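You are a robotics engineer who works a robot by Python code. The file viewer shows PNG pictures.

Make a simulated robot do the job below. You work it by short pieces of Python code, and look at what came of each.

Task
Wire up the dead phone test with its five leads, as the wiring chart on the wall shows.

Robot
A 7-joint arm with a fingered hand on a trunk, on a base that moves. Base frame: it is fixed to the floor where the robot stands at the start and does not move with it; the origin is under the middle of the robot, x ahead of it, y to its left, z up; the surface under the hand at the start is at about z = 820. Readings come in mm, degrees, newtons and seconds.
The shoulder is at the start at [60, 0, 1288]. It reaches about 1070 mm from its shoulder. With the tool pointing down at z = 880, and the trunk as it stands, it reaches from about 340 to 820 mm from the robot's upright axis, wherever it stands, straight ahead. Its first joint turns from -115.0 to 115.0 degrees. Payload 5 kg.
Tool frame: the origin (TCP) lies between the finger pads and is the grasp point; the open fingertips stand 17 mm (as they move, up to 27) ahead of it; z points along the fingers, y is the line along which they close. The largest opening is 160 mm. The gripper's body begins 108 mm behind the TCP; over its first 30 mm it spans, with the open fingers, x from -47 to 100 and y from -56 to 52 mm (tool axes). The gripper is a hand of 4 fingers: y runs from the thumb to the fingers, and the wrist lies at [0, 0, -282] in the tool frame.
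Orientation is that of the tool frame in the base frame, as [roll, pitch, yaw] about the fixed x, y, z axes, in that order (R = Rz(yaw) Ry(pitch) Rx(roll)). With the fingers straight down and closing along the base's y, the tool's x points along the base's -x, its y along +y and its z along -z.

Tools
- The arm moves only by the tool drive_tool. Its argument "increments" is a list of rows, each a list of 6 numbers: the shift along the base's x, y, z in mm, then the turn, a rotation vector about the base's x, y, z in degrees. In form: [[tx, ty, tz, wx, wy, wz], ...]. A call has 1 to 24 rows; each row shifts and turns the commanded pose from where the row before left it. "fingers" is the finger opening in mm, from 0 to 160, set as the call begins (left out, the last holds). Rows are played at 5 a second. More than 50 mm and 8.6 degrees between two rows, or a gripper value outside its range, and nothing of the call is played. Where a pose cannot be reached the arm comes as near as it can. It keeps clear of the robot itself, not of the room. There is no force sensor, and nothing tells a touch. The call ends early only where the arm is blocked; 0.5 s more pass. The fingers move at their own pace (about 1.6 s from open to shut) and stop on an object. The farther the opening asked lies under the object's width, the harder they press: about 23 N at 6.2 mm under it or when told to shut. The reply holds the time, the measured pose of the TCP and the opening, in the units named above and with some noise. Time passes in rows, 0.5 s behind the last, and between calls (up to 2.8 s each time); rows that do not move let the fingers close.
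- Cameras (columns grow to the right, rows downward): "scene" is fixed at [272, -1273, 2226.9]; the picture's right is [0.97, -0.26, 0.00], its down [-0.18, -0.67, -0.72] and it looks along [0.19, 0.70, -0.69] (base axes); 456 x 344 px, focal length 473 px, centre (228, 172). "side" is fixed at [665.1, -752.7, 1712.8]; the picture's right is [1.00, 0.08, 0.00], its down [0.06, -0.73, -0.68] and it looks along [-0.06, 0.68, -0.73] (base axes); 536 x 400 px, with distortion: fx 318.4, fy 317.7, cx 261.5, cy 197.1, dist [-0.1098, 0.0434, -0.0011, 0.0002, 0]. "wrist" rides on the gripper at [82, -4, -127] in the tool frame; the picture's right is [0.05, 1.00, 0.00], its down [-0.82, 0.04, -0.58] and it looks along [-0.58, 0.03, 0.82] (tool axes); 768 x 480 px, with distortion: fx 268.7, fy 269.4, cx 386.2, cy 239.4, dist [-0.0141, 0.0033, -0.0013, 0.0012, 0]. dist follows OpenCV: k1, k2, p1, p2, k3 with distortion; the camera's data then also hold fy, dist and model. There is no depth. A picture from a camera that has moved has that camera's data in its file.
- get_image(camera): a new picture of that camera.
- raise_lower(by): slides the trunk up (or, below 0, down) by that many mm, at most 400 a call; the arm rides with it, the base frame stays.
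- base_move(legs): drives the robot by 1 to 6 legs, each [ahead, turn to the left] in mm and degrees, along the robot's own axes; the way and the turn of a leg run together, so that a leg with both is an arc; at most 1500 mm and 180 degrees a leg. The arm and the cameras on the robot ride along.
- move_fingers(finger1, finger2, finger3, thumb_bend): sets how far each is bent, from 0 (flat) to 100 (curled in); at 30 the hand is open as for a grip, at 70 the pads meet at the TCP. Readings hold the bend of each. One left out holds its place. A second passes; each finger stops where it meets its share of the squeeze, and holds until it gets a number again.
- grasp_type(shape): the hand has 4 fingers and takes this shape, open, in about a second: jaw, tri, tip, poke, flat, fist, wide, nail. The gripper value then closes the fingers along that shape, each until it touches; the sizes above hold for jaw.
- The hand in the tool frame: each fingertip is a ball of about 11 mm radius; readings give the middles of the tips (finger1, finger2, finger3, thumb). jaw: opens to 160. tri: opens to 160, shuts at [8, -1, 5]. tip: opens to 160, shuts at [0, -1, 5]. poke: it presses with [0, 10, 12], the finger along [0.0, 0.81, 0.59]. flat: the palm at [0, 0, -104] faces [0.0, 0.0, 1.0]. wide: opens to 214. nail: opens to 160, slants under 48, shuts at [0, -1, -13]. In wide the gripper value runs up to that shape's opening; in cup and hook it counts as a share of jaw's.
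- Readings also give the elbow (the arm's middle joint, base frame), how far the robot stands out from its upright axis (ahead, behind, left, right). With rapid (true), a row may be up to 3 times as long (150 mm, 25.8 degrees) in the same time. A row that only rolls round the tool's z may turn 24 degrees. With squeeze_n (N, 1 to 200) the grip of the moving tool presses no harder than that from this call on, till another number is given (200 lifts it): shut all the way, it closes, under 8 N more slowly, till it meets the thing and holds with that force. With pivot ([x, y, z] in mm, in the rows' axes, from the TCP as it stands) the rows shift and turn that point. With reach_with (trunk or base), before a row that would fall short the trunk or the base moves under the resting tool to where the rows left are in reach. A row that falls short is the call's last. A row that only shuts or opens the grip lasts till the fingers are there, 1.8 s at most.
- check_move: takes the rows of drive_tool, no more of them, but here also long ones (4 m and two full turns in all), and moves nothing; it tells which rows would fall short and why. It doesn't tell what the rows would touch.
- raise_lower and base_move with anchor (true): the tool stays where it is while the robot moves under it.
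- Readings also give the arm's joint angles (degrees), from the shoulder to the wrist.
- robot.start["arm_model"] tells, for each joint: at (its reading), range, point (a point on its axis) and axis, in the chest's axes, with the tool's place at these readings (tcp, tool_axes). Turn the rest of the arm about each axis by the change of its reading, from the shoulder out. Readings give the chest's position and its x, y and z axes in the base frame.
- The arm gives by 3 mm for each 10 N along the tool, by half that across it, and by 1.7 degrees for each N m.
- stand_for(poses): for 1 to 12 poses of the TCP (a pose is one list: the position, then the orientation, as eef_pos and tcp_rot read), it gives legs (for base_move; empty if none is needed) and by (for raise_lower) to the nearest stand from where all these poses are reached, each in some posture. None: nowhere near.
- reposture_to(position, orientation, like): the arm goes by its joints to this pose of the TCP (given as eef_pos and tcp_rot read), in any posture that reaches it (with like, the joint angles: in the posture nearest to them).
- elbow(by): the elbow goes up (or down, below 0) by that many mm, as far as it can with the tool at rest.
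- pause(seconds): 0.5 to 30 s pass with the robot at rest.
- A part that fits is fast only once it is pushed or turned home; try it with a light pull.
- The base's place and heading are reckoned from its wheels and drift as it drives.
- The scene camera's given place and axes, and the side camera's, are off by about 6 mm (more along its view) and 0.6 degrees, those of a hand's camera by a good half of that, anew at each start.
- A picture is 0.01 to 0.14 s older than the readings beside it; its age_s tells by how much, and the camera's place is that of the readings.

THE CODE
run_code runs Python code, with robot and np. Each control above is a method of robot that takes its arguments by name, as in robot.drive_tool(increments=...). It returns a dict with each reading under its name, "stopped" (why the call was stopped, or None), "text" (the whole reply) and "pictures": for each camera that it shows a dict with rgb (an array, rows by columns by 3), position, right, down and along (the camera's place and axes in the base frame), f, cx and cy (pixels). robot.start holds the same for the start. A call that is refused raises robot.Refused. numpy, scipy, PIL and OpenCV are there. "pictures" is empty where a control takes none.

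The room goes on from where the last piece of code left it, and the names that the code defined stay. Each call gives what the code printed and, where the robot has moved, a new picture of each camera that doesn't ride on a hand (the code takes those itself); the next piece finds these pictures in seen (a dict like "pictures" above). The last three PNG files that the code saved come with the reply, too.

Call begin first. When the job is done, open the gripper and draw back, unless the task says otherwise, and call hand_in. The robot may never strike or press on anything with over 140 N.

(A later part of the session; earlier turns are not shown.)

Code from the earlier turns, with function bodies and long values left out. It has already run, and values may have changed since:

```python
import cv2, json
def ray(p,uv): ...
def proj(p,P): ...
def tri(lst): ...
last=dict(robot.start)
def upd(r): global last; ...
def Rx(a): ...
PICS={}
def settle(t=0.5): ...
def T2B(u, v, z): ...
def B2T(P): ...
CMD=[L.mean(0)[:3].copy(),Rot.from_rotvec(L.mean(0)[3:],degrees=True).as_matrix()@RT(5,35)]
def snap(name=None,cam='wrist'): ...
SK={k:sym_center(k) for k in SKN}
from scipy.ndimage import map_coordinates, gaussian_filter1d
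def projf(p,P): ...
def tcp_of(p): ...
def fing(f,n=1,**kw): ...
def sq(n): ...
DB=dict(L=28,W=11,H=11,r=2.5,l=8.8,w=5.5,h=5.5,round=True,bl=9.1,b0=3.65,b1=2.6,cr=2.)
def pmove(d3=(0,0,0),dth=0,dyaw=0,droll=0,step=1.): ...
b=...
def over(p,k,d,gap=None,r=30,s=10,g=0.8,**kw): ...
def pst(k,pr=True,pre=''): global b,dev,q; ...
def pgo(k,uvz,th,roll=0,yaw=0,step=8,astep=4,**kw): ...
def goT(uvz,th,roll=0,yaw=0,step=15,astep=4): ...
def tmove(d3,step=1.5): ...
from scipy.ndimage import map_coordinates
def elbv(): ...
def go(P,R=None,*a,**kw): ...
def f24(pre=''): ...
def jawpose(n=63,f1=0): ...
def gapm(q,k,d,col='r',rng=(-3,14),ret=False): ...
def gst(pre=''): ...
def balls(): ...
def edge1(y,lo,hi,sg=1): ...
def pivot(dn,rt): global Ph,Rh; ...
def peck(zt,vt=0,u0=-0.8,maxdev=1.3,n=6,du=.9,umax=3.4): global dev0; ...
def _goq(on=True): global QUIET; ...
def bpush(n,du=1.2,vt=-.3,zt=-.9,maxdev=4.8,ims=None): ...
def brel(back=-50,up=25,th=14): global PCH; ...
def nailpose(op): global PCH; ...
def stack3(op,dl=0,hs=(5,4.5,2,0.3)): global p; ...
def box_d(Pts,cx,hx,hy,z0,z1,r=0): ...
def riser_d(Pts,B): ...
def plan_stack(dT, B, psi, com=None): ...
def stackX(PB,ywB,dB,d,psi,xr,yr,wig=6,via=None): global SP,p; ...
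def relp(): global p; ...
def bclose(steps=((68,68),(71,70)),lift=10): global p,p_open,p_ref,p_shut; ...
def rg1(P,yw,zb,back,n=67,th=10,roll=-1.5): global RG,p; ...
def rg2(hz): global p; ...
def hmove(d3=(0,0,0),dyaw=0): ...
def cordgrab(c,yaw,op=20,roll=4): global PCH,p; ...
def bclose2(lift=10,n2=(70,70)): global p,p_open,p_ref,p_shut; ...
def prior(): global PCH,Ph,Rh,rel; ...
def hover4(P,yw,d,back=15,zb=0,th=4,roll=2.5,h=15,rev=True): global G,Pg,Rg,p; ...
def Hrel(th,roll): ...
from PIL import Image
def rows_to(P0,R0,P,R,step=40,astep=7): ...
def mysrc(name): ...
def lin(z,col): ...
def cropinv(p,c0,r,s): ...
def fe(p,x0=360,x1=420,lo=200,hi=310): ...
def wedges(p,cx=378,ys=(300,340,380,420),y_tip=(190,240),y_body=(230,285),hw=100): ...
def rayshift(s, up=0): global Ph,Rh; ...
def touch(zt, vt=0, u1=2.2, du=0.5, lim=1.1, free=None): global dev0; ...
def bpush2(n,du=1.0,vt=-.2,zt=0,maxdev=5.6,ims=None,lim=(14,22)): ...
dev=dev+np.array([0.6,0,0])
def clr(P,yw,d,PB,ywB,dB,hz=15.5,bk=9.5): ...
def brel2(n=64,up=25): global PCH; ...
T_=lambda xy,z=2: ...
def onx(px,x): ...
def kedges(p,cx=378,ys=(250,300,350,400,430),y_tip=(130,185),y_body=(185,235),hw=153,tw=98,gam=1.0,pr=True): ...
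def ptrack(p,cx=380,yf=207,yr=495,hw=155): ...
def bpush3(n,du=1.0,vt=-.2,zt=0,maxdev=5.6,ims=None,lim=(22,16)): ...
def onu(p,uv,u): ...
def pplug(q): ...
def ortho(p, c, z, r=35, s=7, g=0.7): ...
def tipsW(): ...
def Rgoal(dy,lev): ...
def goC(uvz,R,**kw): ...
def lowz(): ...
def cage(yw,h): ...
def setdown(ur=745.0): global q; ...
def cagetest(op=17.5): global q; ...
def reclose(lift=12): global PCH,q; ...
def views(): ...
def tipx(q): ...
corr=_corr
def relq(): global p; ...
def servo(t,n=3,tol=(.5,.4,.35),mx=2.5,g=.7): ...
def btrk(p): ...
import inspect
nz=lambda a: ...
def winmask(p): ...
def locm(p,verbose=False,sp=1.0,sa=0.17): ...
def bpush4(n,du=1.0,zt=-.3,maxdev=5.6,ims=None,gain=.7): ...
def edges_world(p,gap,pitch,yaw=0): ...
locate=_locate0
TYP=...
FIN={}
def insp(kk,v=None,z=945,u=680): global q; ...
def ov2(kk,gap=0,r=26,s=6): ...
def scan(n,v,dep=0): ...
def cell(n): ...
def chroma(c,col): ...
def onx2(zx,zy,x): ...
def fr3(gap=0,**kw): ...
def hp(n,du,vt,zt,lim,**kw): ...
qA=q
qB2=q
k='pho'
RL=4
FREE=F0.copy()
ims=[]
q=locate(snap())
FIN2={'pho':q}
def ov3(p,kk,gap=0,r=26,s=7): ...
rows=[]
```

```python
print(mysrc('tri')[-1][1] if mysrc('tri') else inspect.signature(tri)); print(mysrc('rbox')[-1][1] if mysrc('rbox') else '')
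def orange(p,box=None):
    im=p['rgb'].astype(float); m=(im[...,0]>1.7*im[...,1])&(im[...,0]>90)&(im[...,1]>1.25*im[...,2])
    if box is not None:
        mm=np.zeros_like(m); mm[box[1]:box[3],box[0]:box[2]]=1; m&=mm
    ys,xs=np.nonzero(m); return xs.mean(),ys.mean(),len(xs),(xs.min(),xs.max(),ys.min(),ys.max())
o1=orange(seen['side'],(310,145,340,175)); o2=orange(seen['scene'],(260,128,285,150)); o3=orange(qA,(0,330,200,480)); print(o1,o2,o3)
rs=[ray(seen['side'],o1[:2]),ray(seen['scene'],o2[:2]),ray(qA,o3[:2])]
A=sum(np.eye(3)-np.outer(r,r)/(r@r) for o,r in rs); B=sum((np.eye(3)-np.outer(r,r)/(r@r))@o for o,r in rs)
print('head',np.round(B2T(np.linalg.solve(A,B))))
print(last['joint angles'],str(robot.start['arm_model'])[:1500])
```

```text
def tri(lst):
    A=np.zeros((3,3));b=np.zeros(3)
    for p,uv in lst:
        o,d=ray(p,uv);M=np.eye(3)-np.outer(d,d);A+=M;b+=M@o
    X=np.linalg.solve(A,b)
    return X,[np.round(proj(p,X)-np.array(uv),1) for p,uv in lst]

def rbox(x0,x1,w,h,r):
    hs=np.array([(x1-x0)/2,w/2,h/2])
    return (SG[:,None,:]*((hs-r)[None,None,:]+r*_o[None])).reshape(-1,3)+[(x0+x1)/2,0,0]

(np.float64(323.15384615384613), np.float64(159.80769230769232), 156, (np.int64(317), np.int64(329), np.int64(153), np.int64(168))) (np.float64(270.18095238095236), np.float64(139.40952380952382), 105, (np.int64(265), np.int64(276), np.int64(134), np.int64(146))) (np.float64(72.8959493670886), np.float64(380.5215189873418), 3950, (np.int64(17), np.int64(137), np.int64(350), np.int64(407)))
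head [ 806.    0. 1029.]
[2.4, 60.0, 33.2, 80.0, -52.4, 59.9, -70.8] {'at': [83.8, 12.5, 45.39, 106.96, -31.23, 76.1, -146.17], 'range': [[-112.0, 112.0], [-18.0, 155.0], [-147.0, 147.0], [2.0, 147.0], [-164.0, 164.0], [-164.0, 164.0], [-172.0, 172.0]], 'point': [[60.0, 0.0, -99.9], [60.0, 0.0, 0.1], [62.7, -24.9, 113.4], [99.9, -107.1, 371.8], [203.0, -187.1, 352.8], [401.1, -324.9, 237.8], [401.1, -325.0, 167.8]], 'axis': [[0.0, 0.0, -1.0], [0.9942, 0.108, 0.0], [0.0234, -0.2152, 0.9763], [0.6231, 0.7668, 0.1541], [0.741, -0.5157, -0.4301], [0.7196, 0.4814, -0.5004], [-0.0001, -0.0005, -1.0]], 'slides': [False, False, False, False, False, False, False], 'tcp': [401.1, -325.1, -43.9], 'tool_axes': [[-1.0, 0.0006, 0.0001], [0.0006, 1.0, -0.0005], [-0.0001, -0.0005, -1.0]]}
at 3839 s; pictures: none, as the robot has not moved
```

```python
fing(80,n=2); print(last['fingertips'])
goT((670,165,975),0,0,0,step=12); settle()
goT((675,175,975),0,0,85,step=12,astep=6); settle(); print('elbow v',elbv(),last['joint angles'])
goT((718,180,955),0,0,85,step=8); settle(); print('elbow v',elbv())
qS=locate(snap()); print(qS['nloc'],np.round(B2T(qS['position']),1))
Image.fromarray(qS['rgb'][::-1,::-1]).resize((1536,960),Image.BICUBIC).save('c.png')
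t=[]
for kk,kw in (('sup',{}),('pow',dict(roll=-35)),('pho',{})):
    t.append(np.vstack([over(qS,kk,TYP[kk][0],0,r=32,s=8,g=.7,**kw),over(qS,kk,TYP[kk][0],None,r=32,s=8,g=.7)]))
Image.fromarray(np.hstack(t)).save('a.png')
```

```text
[[30.4, 50.2, 6.8], [-0.4, 50.0, 6.9], [-30.5, 49.8, 6.7], [0.4, -51.7, 4.8]]
elbow v -37.794658901537254 [4.7, 61.4, 43.3, 78.9, -64.2, 69.0, -151.3]
go err [5.72 3.01 1.7 ] [-0.7   0.9   0.39]
elbow v -18.818233651566327
0 [ 717.9  101.6 1090. ]
at 3849 s; pictures: scene, side, c.png, a.png
```

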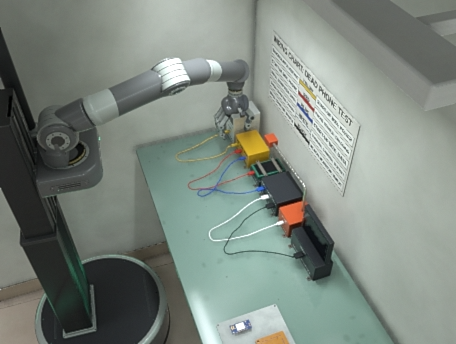

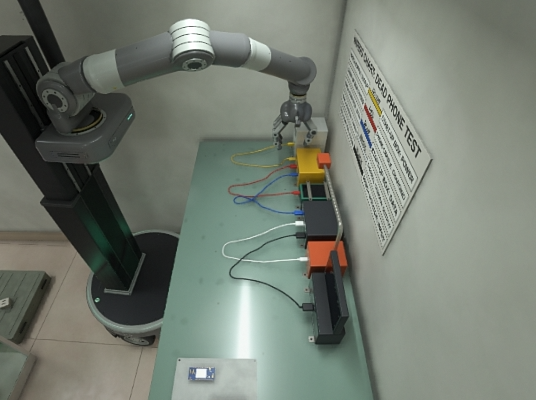

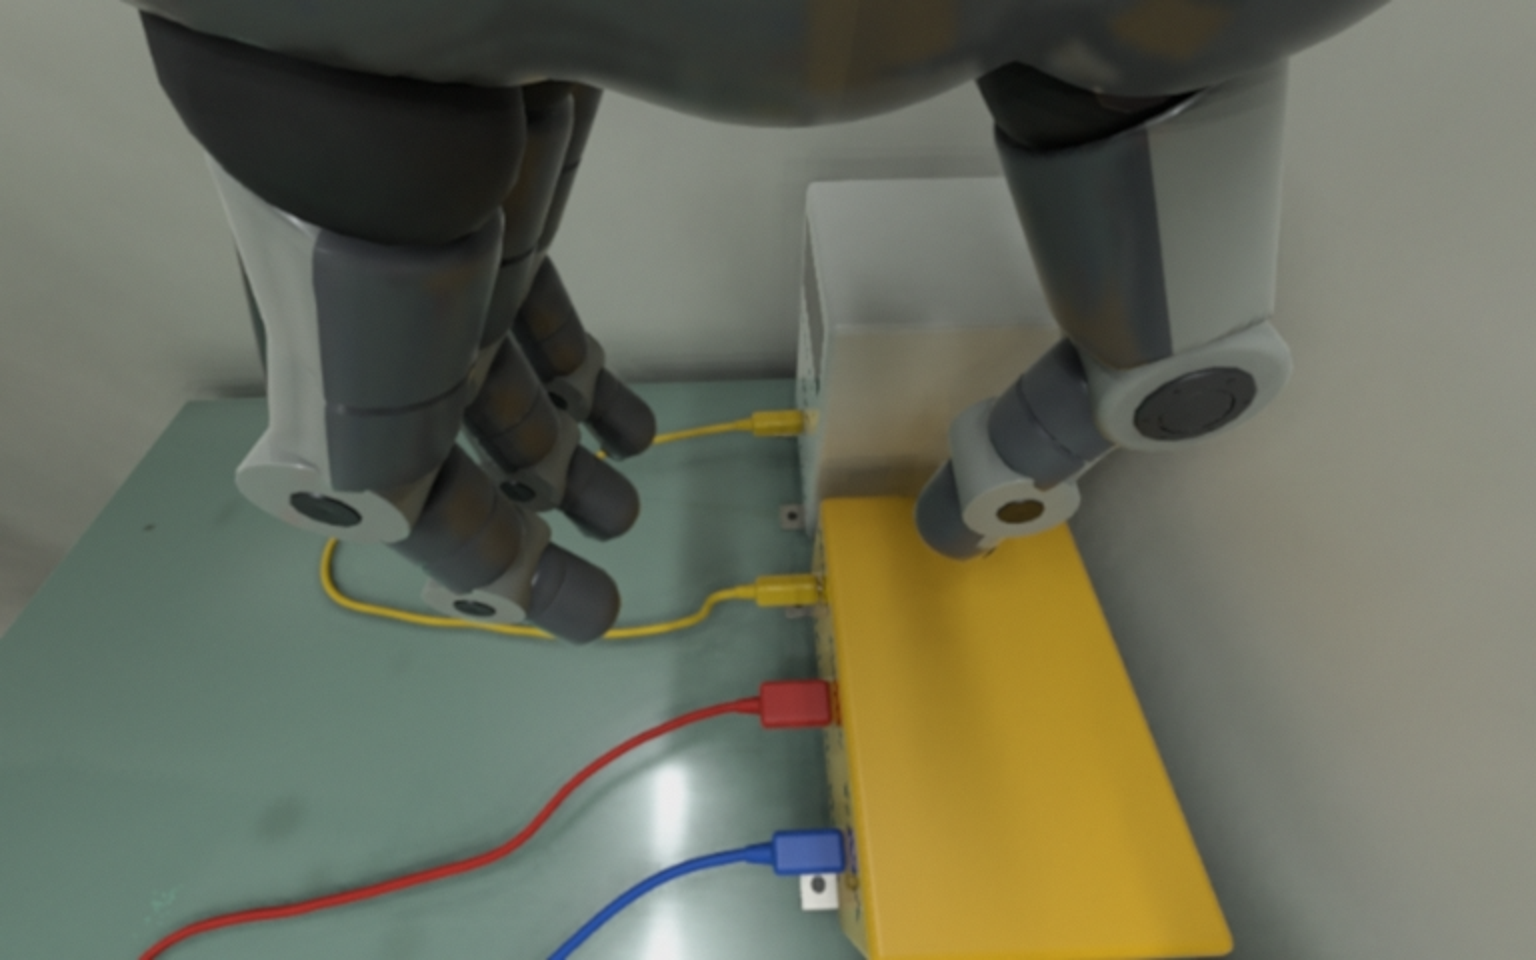

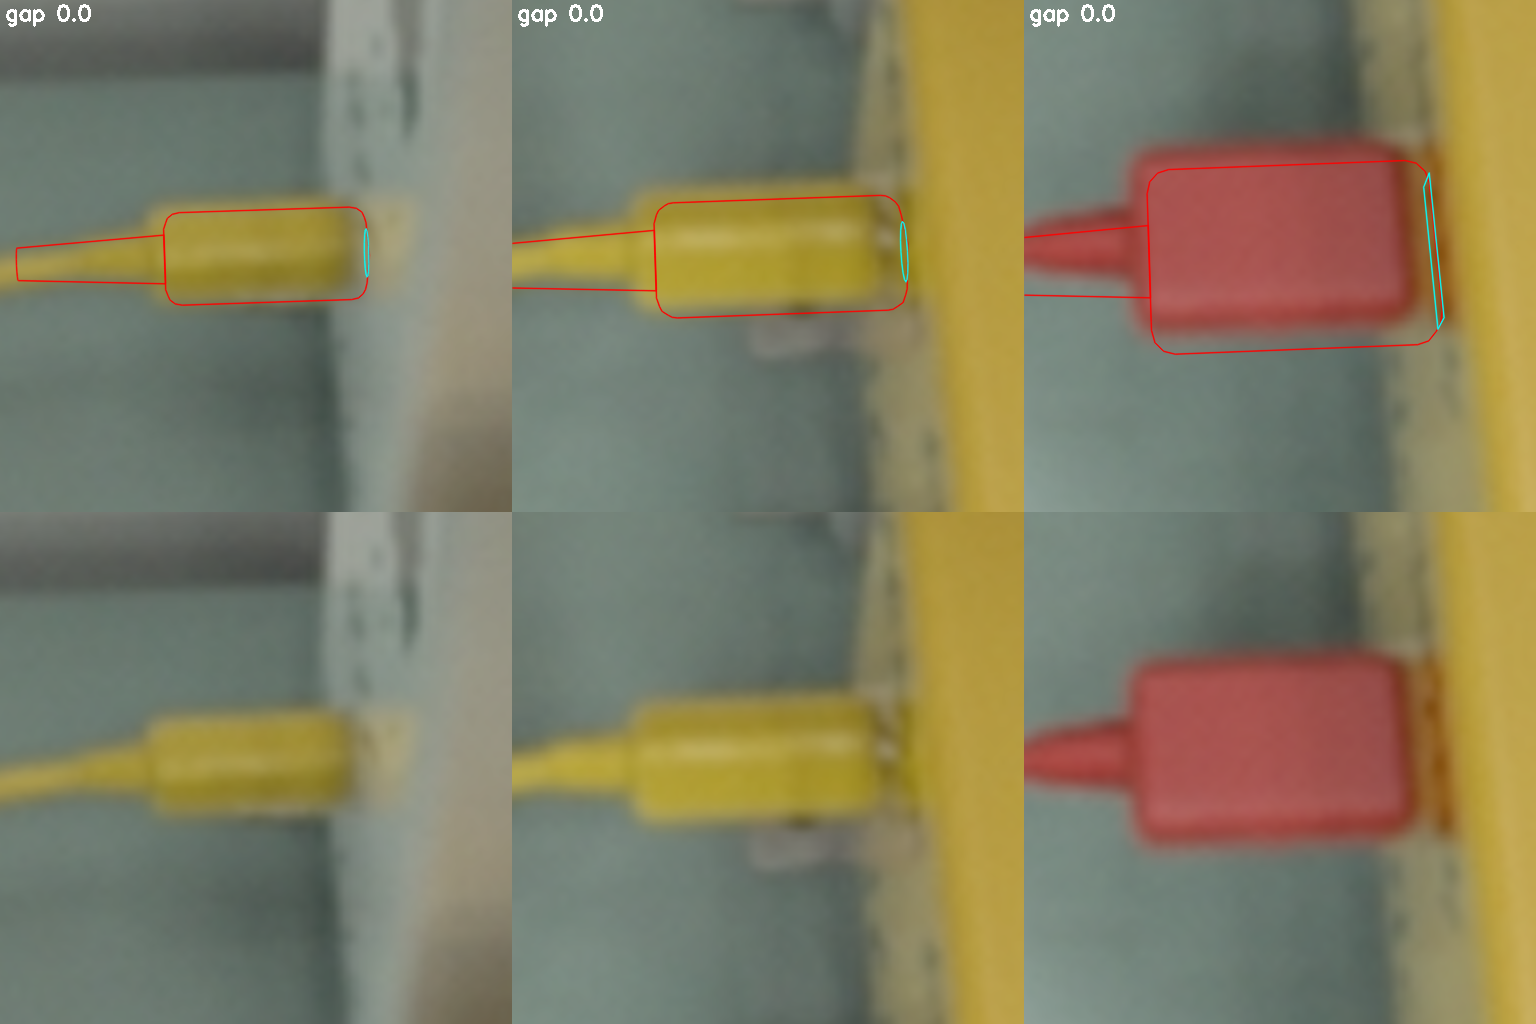

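```python
goT((675,175,975),0,0,85,step=10); settle()
goT((660,180,970),0,0,0,step=12,astep=6); settle()
jawpose(66); PCH=np.array([0,0,5.]); k='pow'; d=DB; COL='y'; RL=-14
goT((690,SK[k][1],925),28,RL,0,step=10); settle(); pst(k); FREE=dev.copy(); print('elbow v',elbv())
pgo(k,[-38,1.3,20],28,roll=RL,step=8); settle(); pst(k); FREE=dev.copy()
pgo(k,[-38,1.3,7],28,roll=RL,step=6); settle(); pst(k); FREE=dev.copy(); ims=[]
pgo(k,[-38,1.3,-1.0],28,roll=RL,step=4); settle(); pst(k); balls(); ims.append(fr3(.8,roll=-35,pitch=-1.5))
upd(robot.move_fingers(finger2=68,thumb_bend=68)); pst(k); balls(); ims.append(fr3(None))
P_,R_=tcp_of(q); print('finger1 tip',np.round(B2T(P_+R_@np.array(last['fingertips'][0])),1))
Image.fromarray(np.hstack([cv2.resize(i_,None,fx=2,fy=2,interpolation=cv2.INTER_CUBIC) for i_ in ims])).save('a.png')
```

```text
go err [6.92 3.14 2.  ] [-0.5  0.7  0.3]
go err [7.1  1.66 4.2 ] [0.45 0.54 0.4 ]
  z [648.9, 238.7, 979.1] w 136.7 [0.0, 66.0, 98.0, 66.0] [[30.2, 125.7, -16.0], [0.2, 18.0, 7.2], [-30.5, -25.5, -46.7], [0.3, -21.3, 3.9]]
go err [5.99 3.26 1.72] [0.47 0.62 0.67]
 pinch [-48.16   1.68  61.6 ] dev-free [1.34 0.45 0.85] n 19 [0.2, 18.0, 7.2] [0.3, -21.3, 3.9]
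elbow v 114.19656326227391
go err [7.64 2.35 3.21] [0.47 0.62 0.67]
 pinch [-37.32   1.38  20.83] dev-free [0.68 0.08 0.83] n 16 [0.2, 18.0, 7.2] [0.3, -21.3, 3.9]
go err [7.61 2.89 2.34] [0.47 0.62 0.67]
 pinch [-37.91   2.05   6.38] dev-free [ 0.09  0.75 -0.62] n 15 [0.2, 18.0, 7.2] [0.3, -21.3, 3.9]
go err [6.23 2.74 4.33] [0.47 0.62 0.67]
 pinch [-39.26   1.23  -0.73] dev-free [-1.26 -0.07  0.27] n 10 [0.2, 18.0, 7.2] [0.3, -21.3, 3.9]
   balls [array([-38.7,  18.3,  -6.9]), array([-39.7, -19.3,   5. ])]
 pinch [-39.24   1.28  -0.64] dev-free [-1.24 -0.02  0.36] n 10 [-0.2, 15.8, 6.8] [0.3, -16.6, 3.5]
   balls [array([-38.5,  16.3,  -5.8]), array([-40. , -14.6,   4.4])]
finger1 tip [667.6 319.5 841.4]
at 3875 s; pictures: scene, side, a.png
```

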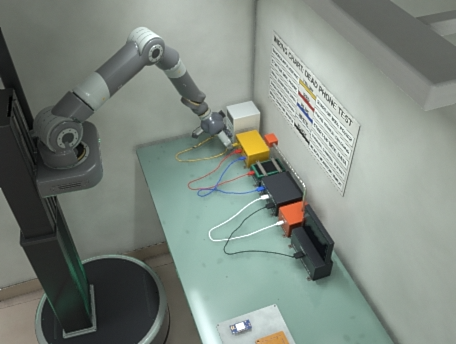

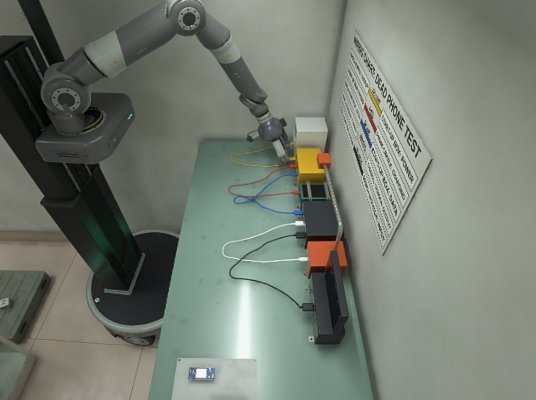

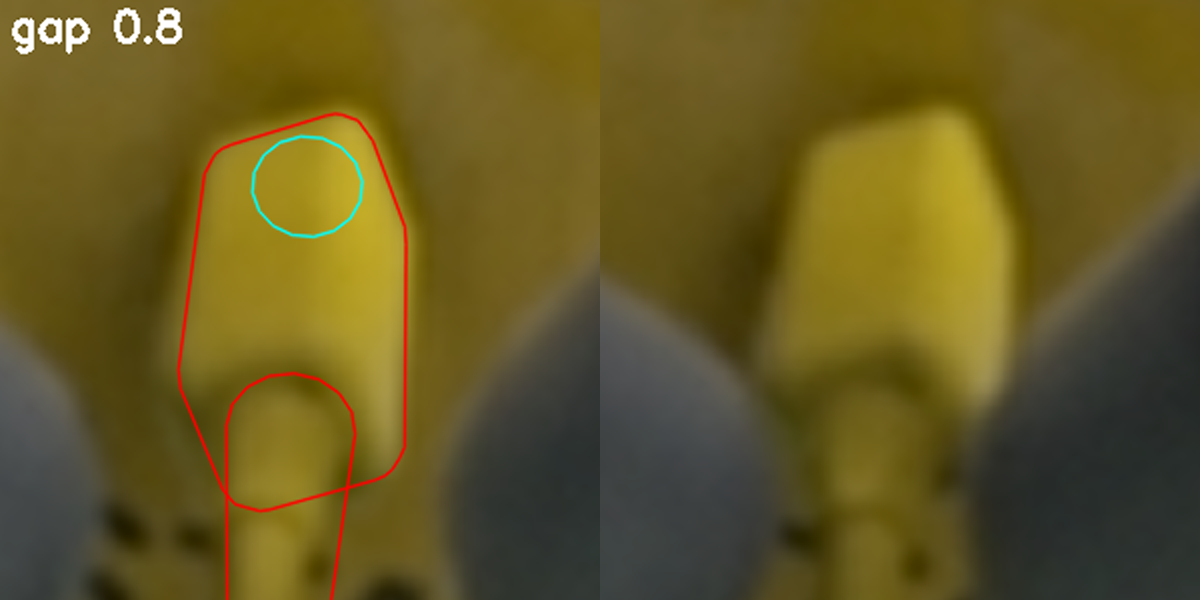

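```python
def mid():
    f=np.array(last['fingertips']); P_,R_=tcp_of(q); return np.array(B2T(P_+R_@((f[1]+f[3])/2)))-SK[k]
def apex(p):
    # front top edge of the plug along u, in mm of gap (relative measure)
    gs=np.arange(-5,7,.1); Rr=Rx(-35); vs=np.linspace(-2.5,2.5,7)
    W=np.array([[T2B(*(SK[k]+Rr@np.array([-g-.6,v,5.1]))) for v in vs] for g in gs])
    uv=projf(p,W.reshape(-1,3)); im=p['rgb'].astype(float).sum(2)
    y=map_coordinates(im,[uv[:,1],uv[:,0]],order=1).reshape(len(gs),-1).mean(1); g=np.gradient(gaussian_filter1d(y,5)); i=np.argmax(g[20:-20])+20
    w=np.clip(g-.6*g[i],0,None)*(abs(gs-gs[i])<3); return round(float((gs*w).sum()/w.sum()),2)
def ps():
    pst(k,pr=False); f=np.array(last['fingertips']); P_,R_=tcp_of(q); bl=[(np.array(B2T(P_+R_@f[i]))-SK[k]).round(1) for i in (1,3)]
    print('front',apex(q),'mid',mid().round(1),'dev',(dev-FREE).round(1),bl,last['bend'][1],last['bend'][3])
pmove((0,0,0),dyaw=3,step=1); settle(); ps()
m_=mid(); tmove([-37.2-m_[0],.3-m_[1],-.6-m_[2]]); ps(); FREE=dev.copy(); ims=[]
upd(robot.move_fingers(finger2=69,thumb_bend=69)); ps()
upd(robot.move_fingers(finger2=71,thumb_bend=70)); ps(); ims.append(fr3(0,roll=-35))
for du in (2.2,2.0,1.6):
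    m_=mid(); tmove([du,np.clip(-.7*m_[1],-1.2,1.2),np.clip(.5*(-.3-m_[2]),-.5,.5)],step=2); ps(); ims.append(fr3(0,roll=-35))
    if m_[0]>-33.5: break
Image.fromarray(np.hstack([cv2.resize(i_,None,fx=1.3,fy=1.3,interpolation=cv2.INTER_CUBIC) for i_ in ims])).save('a.png')
```

```text
go err [6.57 4.47 3.13] [0.36 0.62 0.53]
front 1.31 mid [-38.6   0.4  -0.8] dev [-0.7 -0.5  0.2] [array([-38.6,  15.8,  -5.9]), array([-38.6, -15.1,   4.3])] 68.0 68.0
go err [6.87 2.22 3.49] [0.36 0.62 0.43]
front 1.35 mid [-37.6   0.2  -1.1] dev [-1.  -0.6 -0.3] [array([-37.6,  15.6,  -6.2]), array([-37.6, -15.3,   4. ])] 68.0 68.0
front 1.3 mid [-37.1  -0.1  -1.3] dev [-0.   0.2  0. ] [array([-37.3,  13.6,  -5.9]), array([-36.8, -13.8,   3.3])] 69.0 69.0
front 1.6 mid [-37.7  -1.   -1.3] dev [-0.4 -0.3  0.4] [array([-37.6,  10.5,  -5.2]), array([-37.9, -12.5,   2.6])] 70.0 70.0
front 1.23 mid [-37.7  -0.2  -0.7] dev [-2.1 -0.1  0. ] [array([-37.9,  11.2,  -4.1]), array([-37.4, -11.6,   2.8])] 70.0 70.0
front 0.51 mid [-36.2  -1.8   0.9] dev [-2.5  0.3 -0.2] [array([-36.4,  10.4,  -2.4]), array([-36. , -14.1,   4.2])] 71.0 68.0
front 0.8 mid [-36.2   1.3  -0.4] dev [-4.5 -2.   1.3] [array([-36.7,  12.4,  -2.9]), array([-35.7,  -9.8,   2.2])] 69.0 70.0
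at 3883 s; pictures: scene, side, a.png
```

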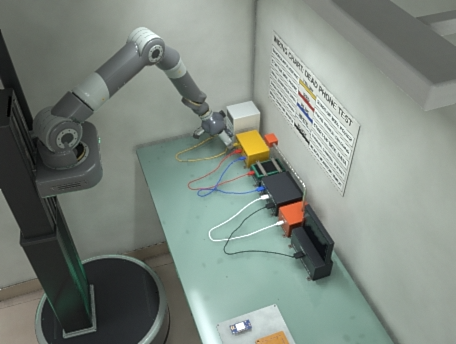

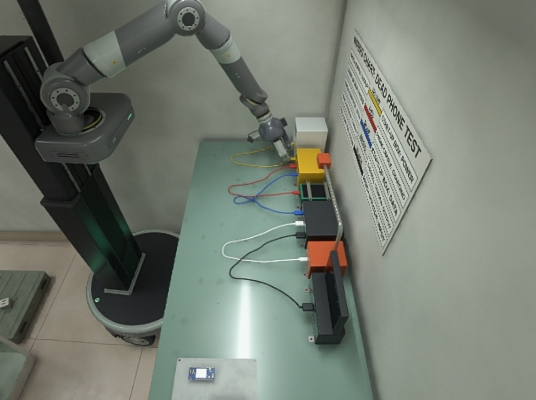

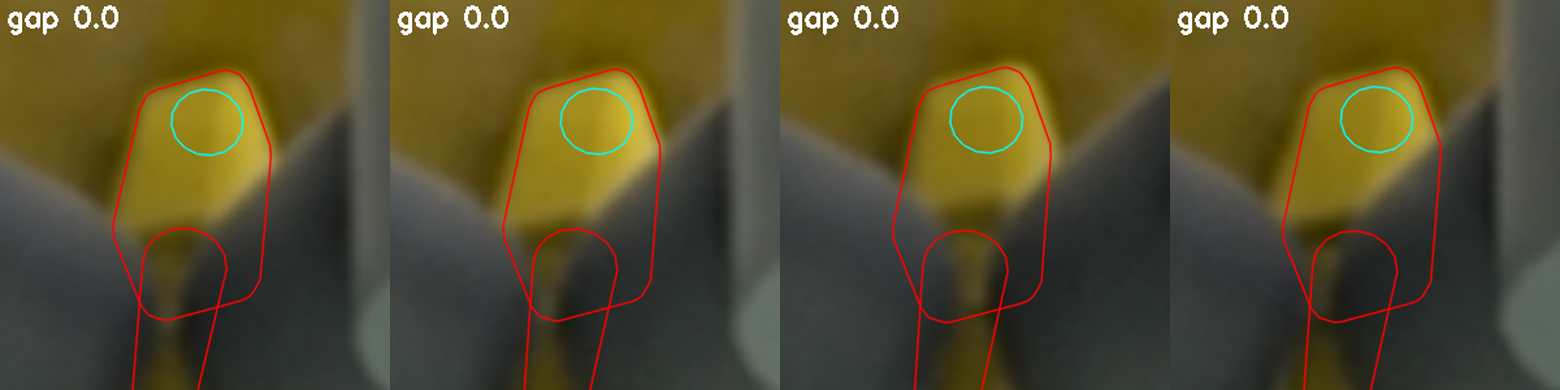

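```python
ims=[]
for du in (1.4,1.0,.6,0):
    m_=mid(); tmove([du,np.clip(-.8*m_[1],-1.4,1.4),np.clip(.5*(-.2-m_[2]),-.5,.5)],step=2); ps(); ims.append(fr3(0,roll=-35))
    if mid()[0]>-33.3 or (dev-FREE)[0]<-7.4: break
Image.fromarray(np.hstack([cv2.resize(i_,None,fx=1.3,fy=1.3,interpolation=cv2.INTER_CUBIC) for i_ in ims])).save('a.png')
```

```text
front 0.8 mid [-35.9   0.5  -0.8] dev [-5.3 -0.9  0.4] [array([-36.4,  12. ,  -4.2]), array([-35.4, -11. ,   2.6])] 70.0 73.0
front 0.74 mid [-35.8   0.2  -0.6] dev [-6.1 -0.7 -0. ] [array([-36.3,  11.5,  -3.7]), array([-35.3, -11.2,   2.5])] 70.0 72.0
front 0.48 mid [-35.7   0.1  -0. ] dev [-6.6 -0.6  0.4] [array([-36.2,  11.4,  -3.1]), array([-35.1, -11.2,   3.1])] 70.0 72.0
front 0.45 mid [-35.6   0.1   0. ] dev [-6.6 -0.6  0.5] [array([-36.2,  11.4,  -3. ]), array([-35.1, -11.3,   3.1])] 70.0 72.0
at 3887 s; pictures: scene, side, a.png
```

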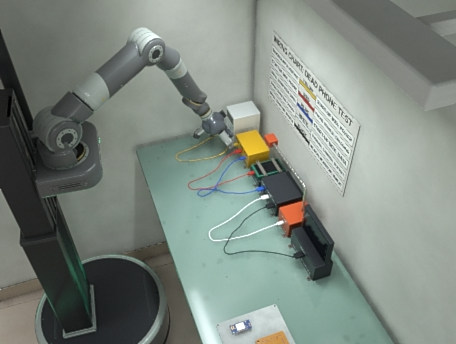

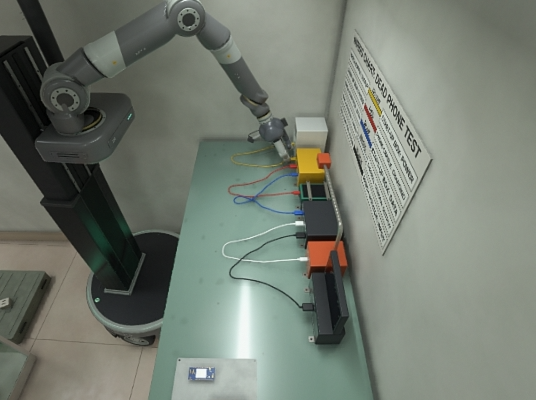

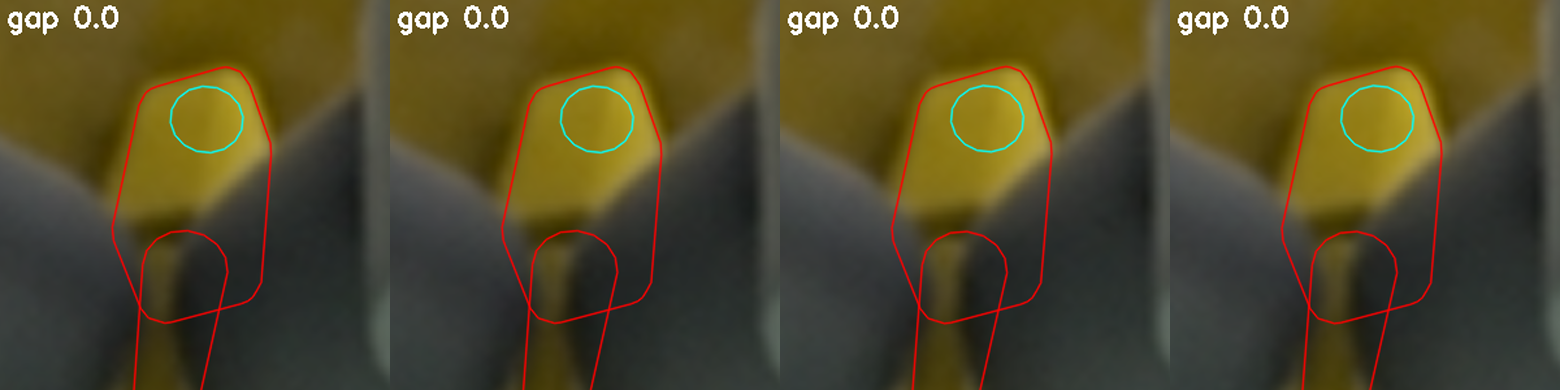

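```python
ims=[]
for dd_ in ((1.0,-.3,0),(.6,-.6,0),(0,.6,.5),(0,0,-.5)):
    tmove(dd_,step=1.5); ps(); ims.append(fr3(0,roll=-35))
    if mid()[0]>-33.6 or abs(mid()[1])>2: break
Image.fromarray(np.hstack([cv2.resize(i_,None,fx=1.3,fy=1.3,interpolation=cv2.INTER_CUBIC) for i_ in ims])).save('a.png')
```

```text
front 0.03 mid [-33.8  -0.5   0.1] dev [-6.1  1.8 -0.1] [array([-34. ,  11.2,  -4.3]), array([-33.6, -12.1,   4.5])] 71.0 67.0
front 0.8 mid [-34.   -0.9  -0.3] dev [-7.1 -1.   0.8] [array([-34.5,  11.2,  -3.7]), array([-33.4, -13. ,   3. ])] 69.0 71.0
front 0.59 mid [-34.   -0.7  -0.1] dev [-7.2 -1.5  0.6] [array([-34.6,  11.4,  -3.4]), array([-33.5, -12.8,   3.2])] 69.0 71.0
front 0.63 mid [-34.   -0.7  -0.1] dev [-7.2 -1.4  1.1] [array([-34.6,  11.4,  -3.4]), array([-33.4, -12.8,   3.2])] 69.0 71.0
at 3891 s; pictures: scene, side, a.png
```

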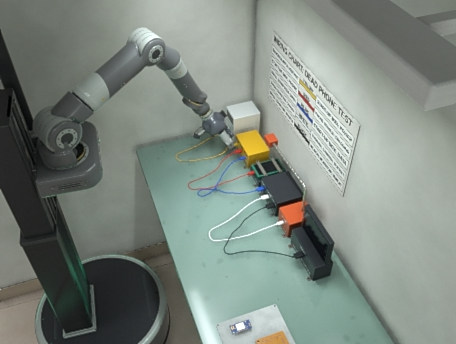

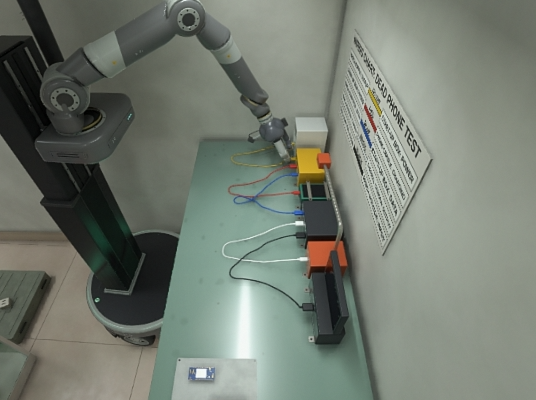

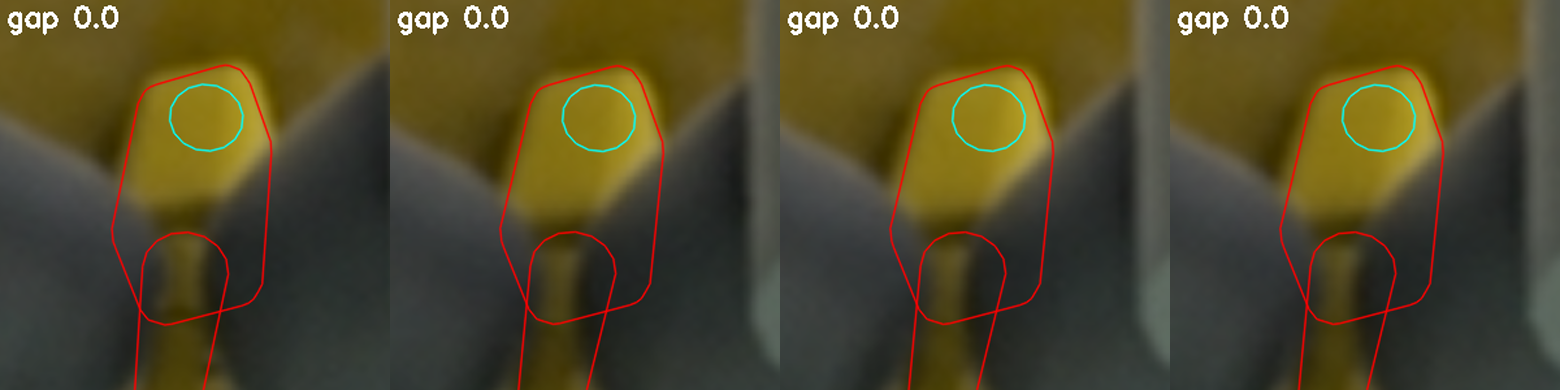

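```python
tmove([(dev-FREE)[0]+1.5,0,0],step=2); ps()
upd(robot.move_fingers(finger2=66,thumb_bend=66)); ps()
go(CMD[0]+T2B(-4,0,0),CMD[1],step=2); go(CMD[0]+T2B(-3,0,26),CMD[1],step=6); settle(); ps()
goT((675,180,960),0,0,0,step=10); settle()
sq(200); upd(robot.grasp_type(shape='jaw')); fing(80,n=2)
goT((675,175,975),0,0,85,step=12,astep=6); settle()
goT((718,180,955),0,0,85,step=8); settle(); print('elbow v',elbv())
qS2=corr(snap())
def ov4(p_): return np.hstack([over(p_,kk,TYP[kk][0],None,r=32,s=8,g=.7) for kk in ('sup','pow','pho')])
Image.fromarray(np.vstack([ov4(qS),ov4(qS2)])).save('a.png')
```

```text
front 0.51 mid [-34.6  -0.7  -0.1] dev [-2.1 -1.4  1.1] [array([-35.2,  11.4,  -3.4]), array([-34. , -12.8,   3.2])] 69.0 70.0
front 0.4 mid [-31.2  -0.6   0.6] dev [ 1.6 -0.2  0.9] [array([-32.6,  18.4,  -4.7]), array([-29.8, -19.7,   5.9])] 66.0 66.0
go err [7.35 2.38 4.32] [0.16 0.67 0.64]
go err [6.94 3.64 2.62] [0.3  0.81 0.63]
front 0.45 mid [-38.7   0.2  26. ] dev [1.1 0.6 0.3] [array([-40.1,  19.2,  20.7]), array([-37.3, -18.9,  31.3])] 66.0 66.0
go err [7.06 1.45 3.2 ] [0.73 0.77 0.6 ]
go err [7.52 3.44 3.7 ] [-0.3  0.8  0.7]
go err [6.82 2.01 3.6 ] [-0.3  1.1  0.5]
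elbow v -16.35389362916126
at 3907 s; pictures: scene, side, a.png
```

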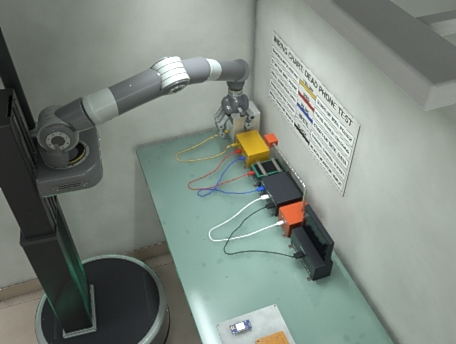

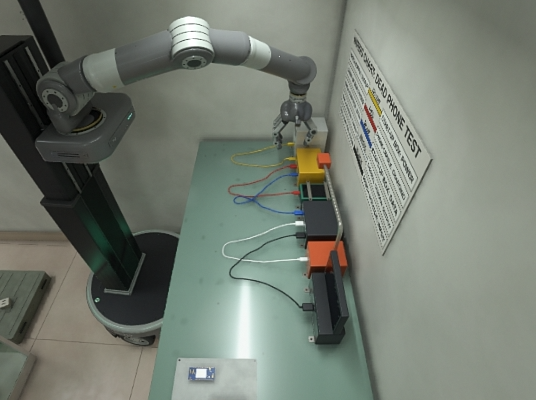

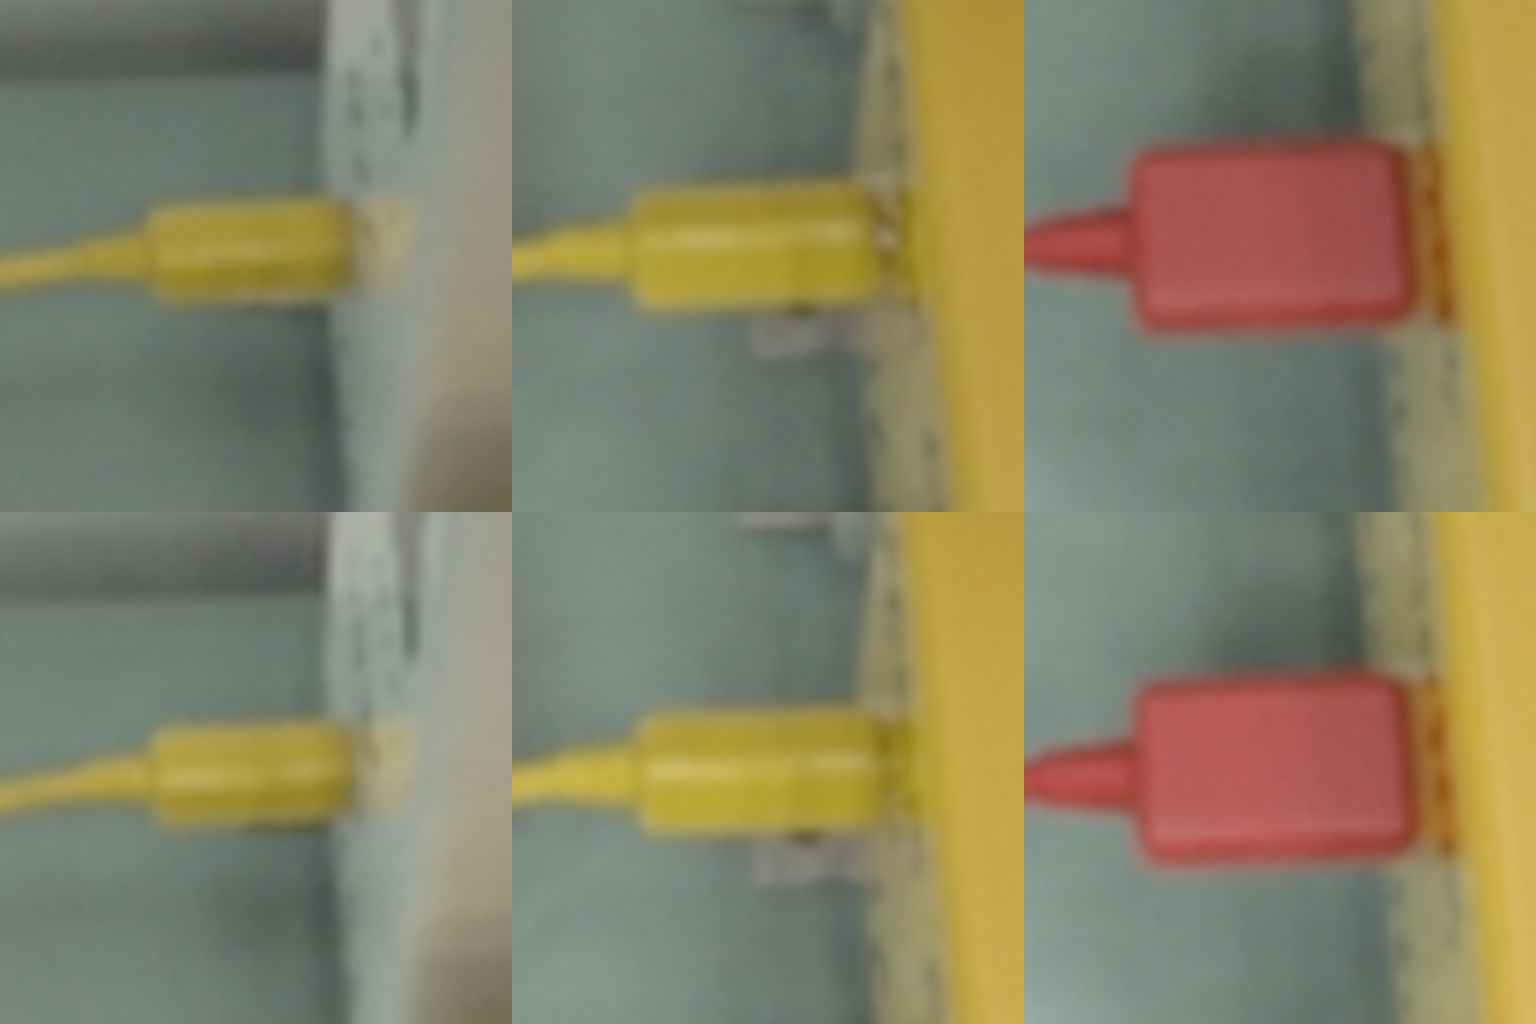

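```python
def rear(p_,kk,dv):
    dd=TYP[kk][0]; us=np.arange(-8,8,.05); out=[]
    for s_ in (-1,1):
        # a line along u through the plug's rear face, beside the boot
        e=np.array(B2T(p_['position']))-SK[kk]; n_=np.array([0,e[2],-e[1]])/np.hypot(e[1],e[2])
        W=np.array([T2B(*(SK[kk]+[-dd['L']+u_,0,0]+n_*(s_*4.9+dv))) for u_ in us]); uv=projf(p_,W); im=p_['rgb'].astype(float)
        c=np.stack([map_coordinates(im[...,i],[uv[:,1],uv[:,0]],order=3) for i in range(3)],-1)
        y=np.linalg.norm(c-c[:30].mean(0),axis=1); g=np.gradient(gaussian_filter1d(y,6)); i=np.argmax(g); w=np.clip(g-.5*g[i],0,None)*(abs(us-us[i])<2); out.append((us*w).sum()/w.sum())
    return np.round(out,2)
for nm,p_,dvs in (('before',qS,(.5,.9,2.0,2.5)),('after',qS2,(-.7,-.3,.0,0))):
    print(nm,[(kk,rear(p_,kk,dv)) for kk,dv in zip(('sup','pow','pho','bdat'),dvs)])
t=[]
for kk,kw in (('sup',{}),('pow',dict(roll=-35)),('pho',{}),('bdat',{})):
    t.append(over(qS2,kk,TYP[kk][0],2.0,r=33,s=6,g=.7,**kw))
Image.fromarray(np.hstack(t)).save('a.png')
```

```text
before [('sup', array([-1.64, -1.96])), ('pow', array([-2.22, -2.48])), ('pho', array([-1.86, -1.8 ])), ('bdat', array([-2.02, -1.43]))]
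after [('sup', array([-1.38, -1.46])), ('pow', array([-1.95, -1.97])), ('pho', array([-1.78, -1.71])), ('bdat', array([-1.82, -1.69]))]
at 3907 s; pictures: a.png
```

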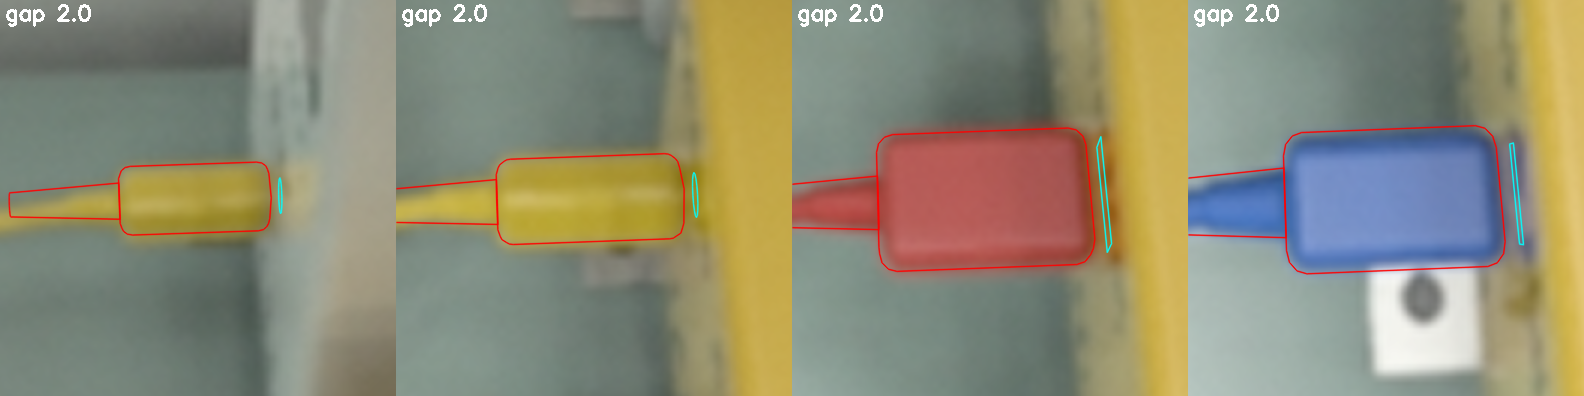

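```python
goT((675,175,975),0,0,85,step=10); settle()
goT((660,150,975),0,0,0,step=12,astep=6); settle(); fing(160,n=3)
print(list(PICS.keys()))
W=T2B(850,-100,1250); cc=[]
for n,v in PICS.items():
    if isinstance(v,dict) and 'rgb' in v and v['rgb'].shape[1]==768:
        dd=W-np.array(v['position'])
        if dd@np.array(v['along'])>100:
            uv=proj(v,W)
            if 60<uv[0]<700 and 20<uv[1]<440: cc.append((n,round(np.linalg.norm(dd)),uv.round()))
print(cc)
```

```text
go err [7.42 3.84 4.4 ] [-0.3  0.9  0.6]
go err [7.28 4.55 4.1 ] [0.66 0.46 0.3 ]
['chart1', 'chart2', 'dev1', 'dev2', 'dev3', 'dev4', 'dev5', 'dev6', 'dev7', 'curl', 'c0', 'c1', 'c2', 'c3', 'c4', 'c5', 'c6', 'c7', 'c8', 'c9', 'c10', 'c11', 'c12', 'c13', 'c14', 'c15', 'top0', 'top1', 'top2', 'top3', 'top4', 'y1a', 'y1b', 'y1c', 'y1pow', 'o1', 'o2', 'o3', 'o4', 'o5', 'w0', 's0', 'y2', 's']
[('chart1', 390, array([383., 226.])), ('chart2', 395, array([398.,  47.]))]
at 3915 s; pictures: scene, side
```

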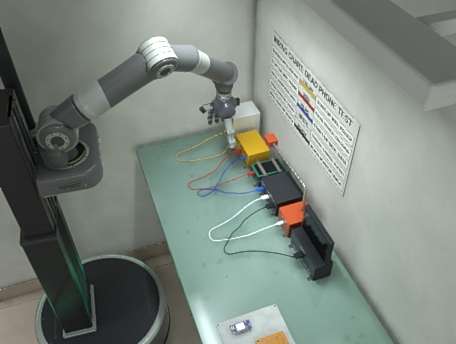

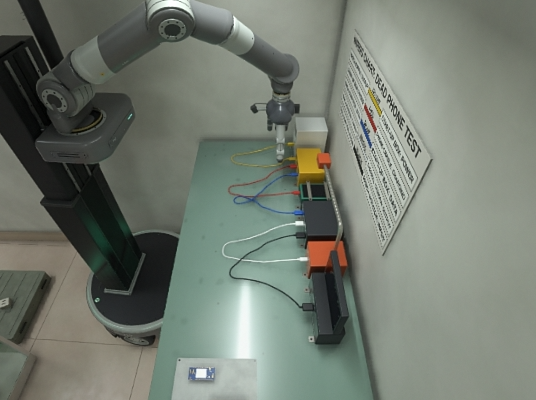

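```python
Image.fromarray(PICS['chart2']['rgb'][::-1,::-1]).resize((1536,960),Image.BICUBIC).save('b.png')
PCH=np.array([0,0,5.]); FIN3={}; tiles={}
for kk,v,u,z in (('sup',240,672,950),('pow',195,675,948),('pho',None,680,945),('bdat',None,680,945),('cra',None,680,945),('cdat',None,680,945),('cam',None,680,945),('scr',None,680,945),('thm',None,680,945),('mon',None,680,945)):
    goT((u,SK[kk][1] if v is None else v,z),0,0,0); settle(); q=locate(snap()); FIN3[kk]=q
    dd,c=TYP[kk]; kw=dict(roll=-35) if kk=='pow' else {}; g_=.6 if c=='k' else .8
    tiles[kk]=np.vstack([over(q,kk,dd,0,r=26,s=6,g=g_,**kw),over(q,kk,dd,None,r=26,s=6,g=g_)])
    print(kk,q['nloc'],gapm(q,kk,dd,c) if c in 'rbw' else '')
Image.fromarray(np.hstack([tiles[kk] for kk in ('sup','pow','pho','bdat','cra')])).save('a.png')
Image.fromarray(np.hstack([tiles[kk] for kk in ('cdat','cam','scr','thm','mon')])).save('c.png')
```

```text
go err [8.57 5.64 2.7 ] [0.58 0.25 0.5 ]
sup 11 
go err [5.36 4.81 4.  ] [0.68 0.26 0.6 ]
pow 12 
go err [7.53 3.88 4.5 ] [0.77 0.37 0.4 ]
pho 12 0.04
go err [6.65 4.46 3.4 ] [0.77 0.37 0.5 ]
bdat 9 -0.1
go err [7.1  6.34 3.1 ] [0.86 0.48 0.5 ]
cra 11 -0.82
go err [5.13 5.06 3.6 ] [0.87 0.38 0.4 ]
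cdat 7 -2.19
go err [4.96 5.69 2.7 ] [0.87 0.38 0.5 ]
cam 9 0.07
go err [5.07 4.45 4.5 ] [0.68 0.26 0.4 ]
scr 15 
go err [4.34 5.42 3.9 ] [0.77 0.37 0.4 ]
thm 7 0.45
go err [4.61 5.86 4.1 ] [0.86 0.48 0.5 ]
mon 6
at 3936 s; pictures: scene, side, b.png, a.png, c.png
```

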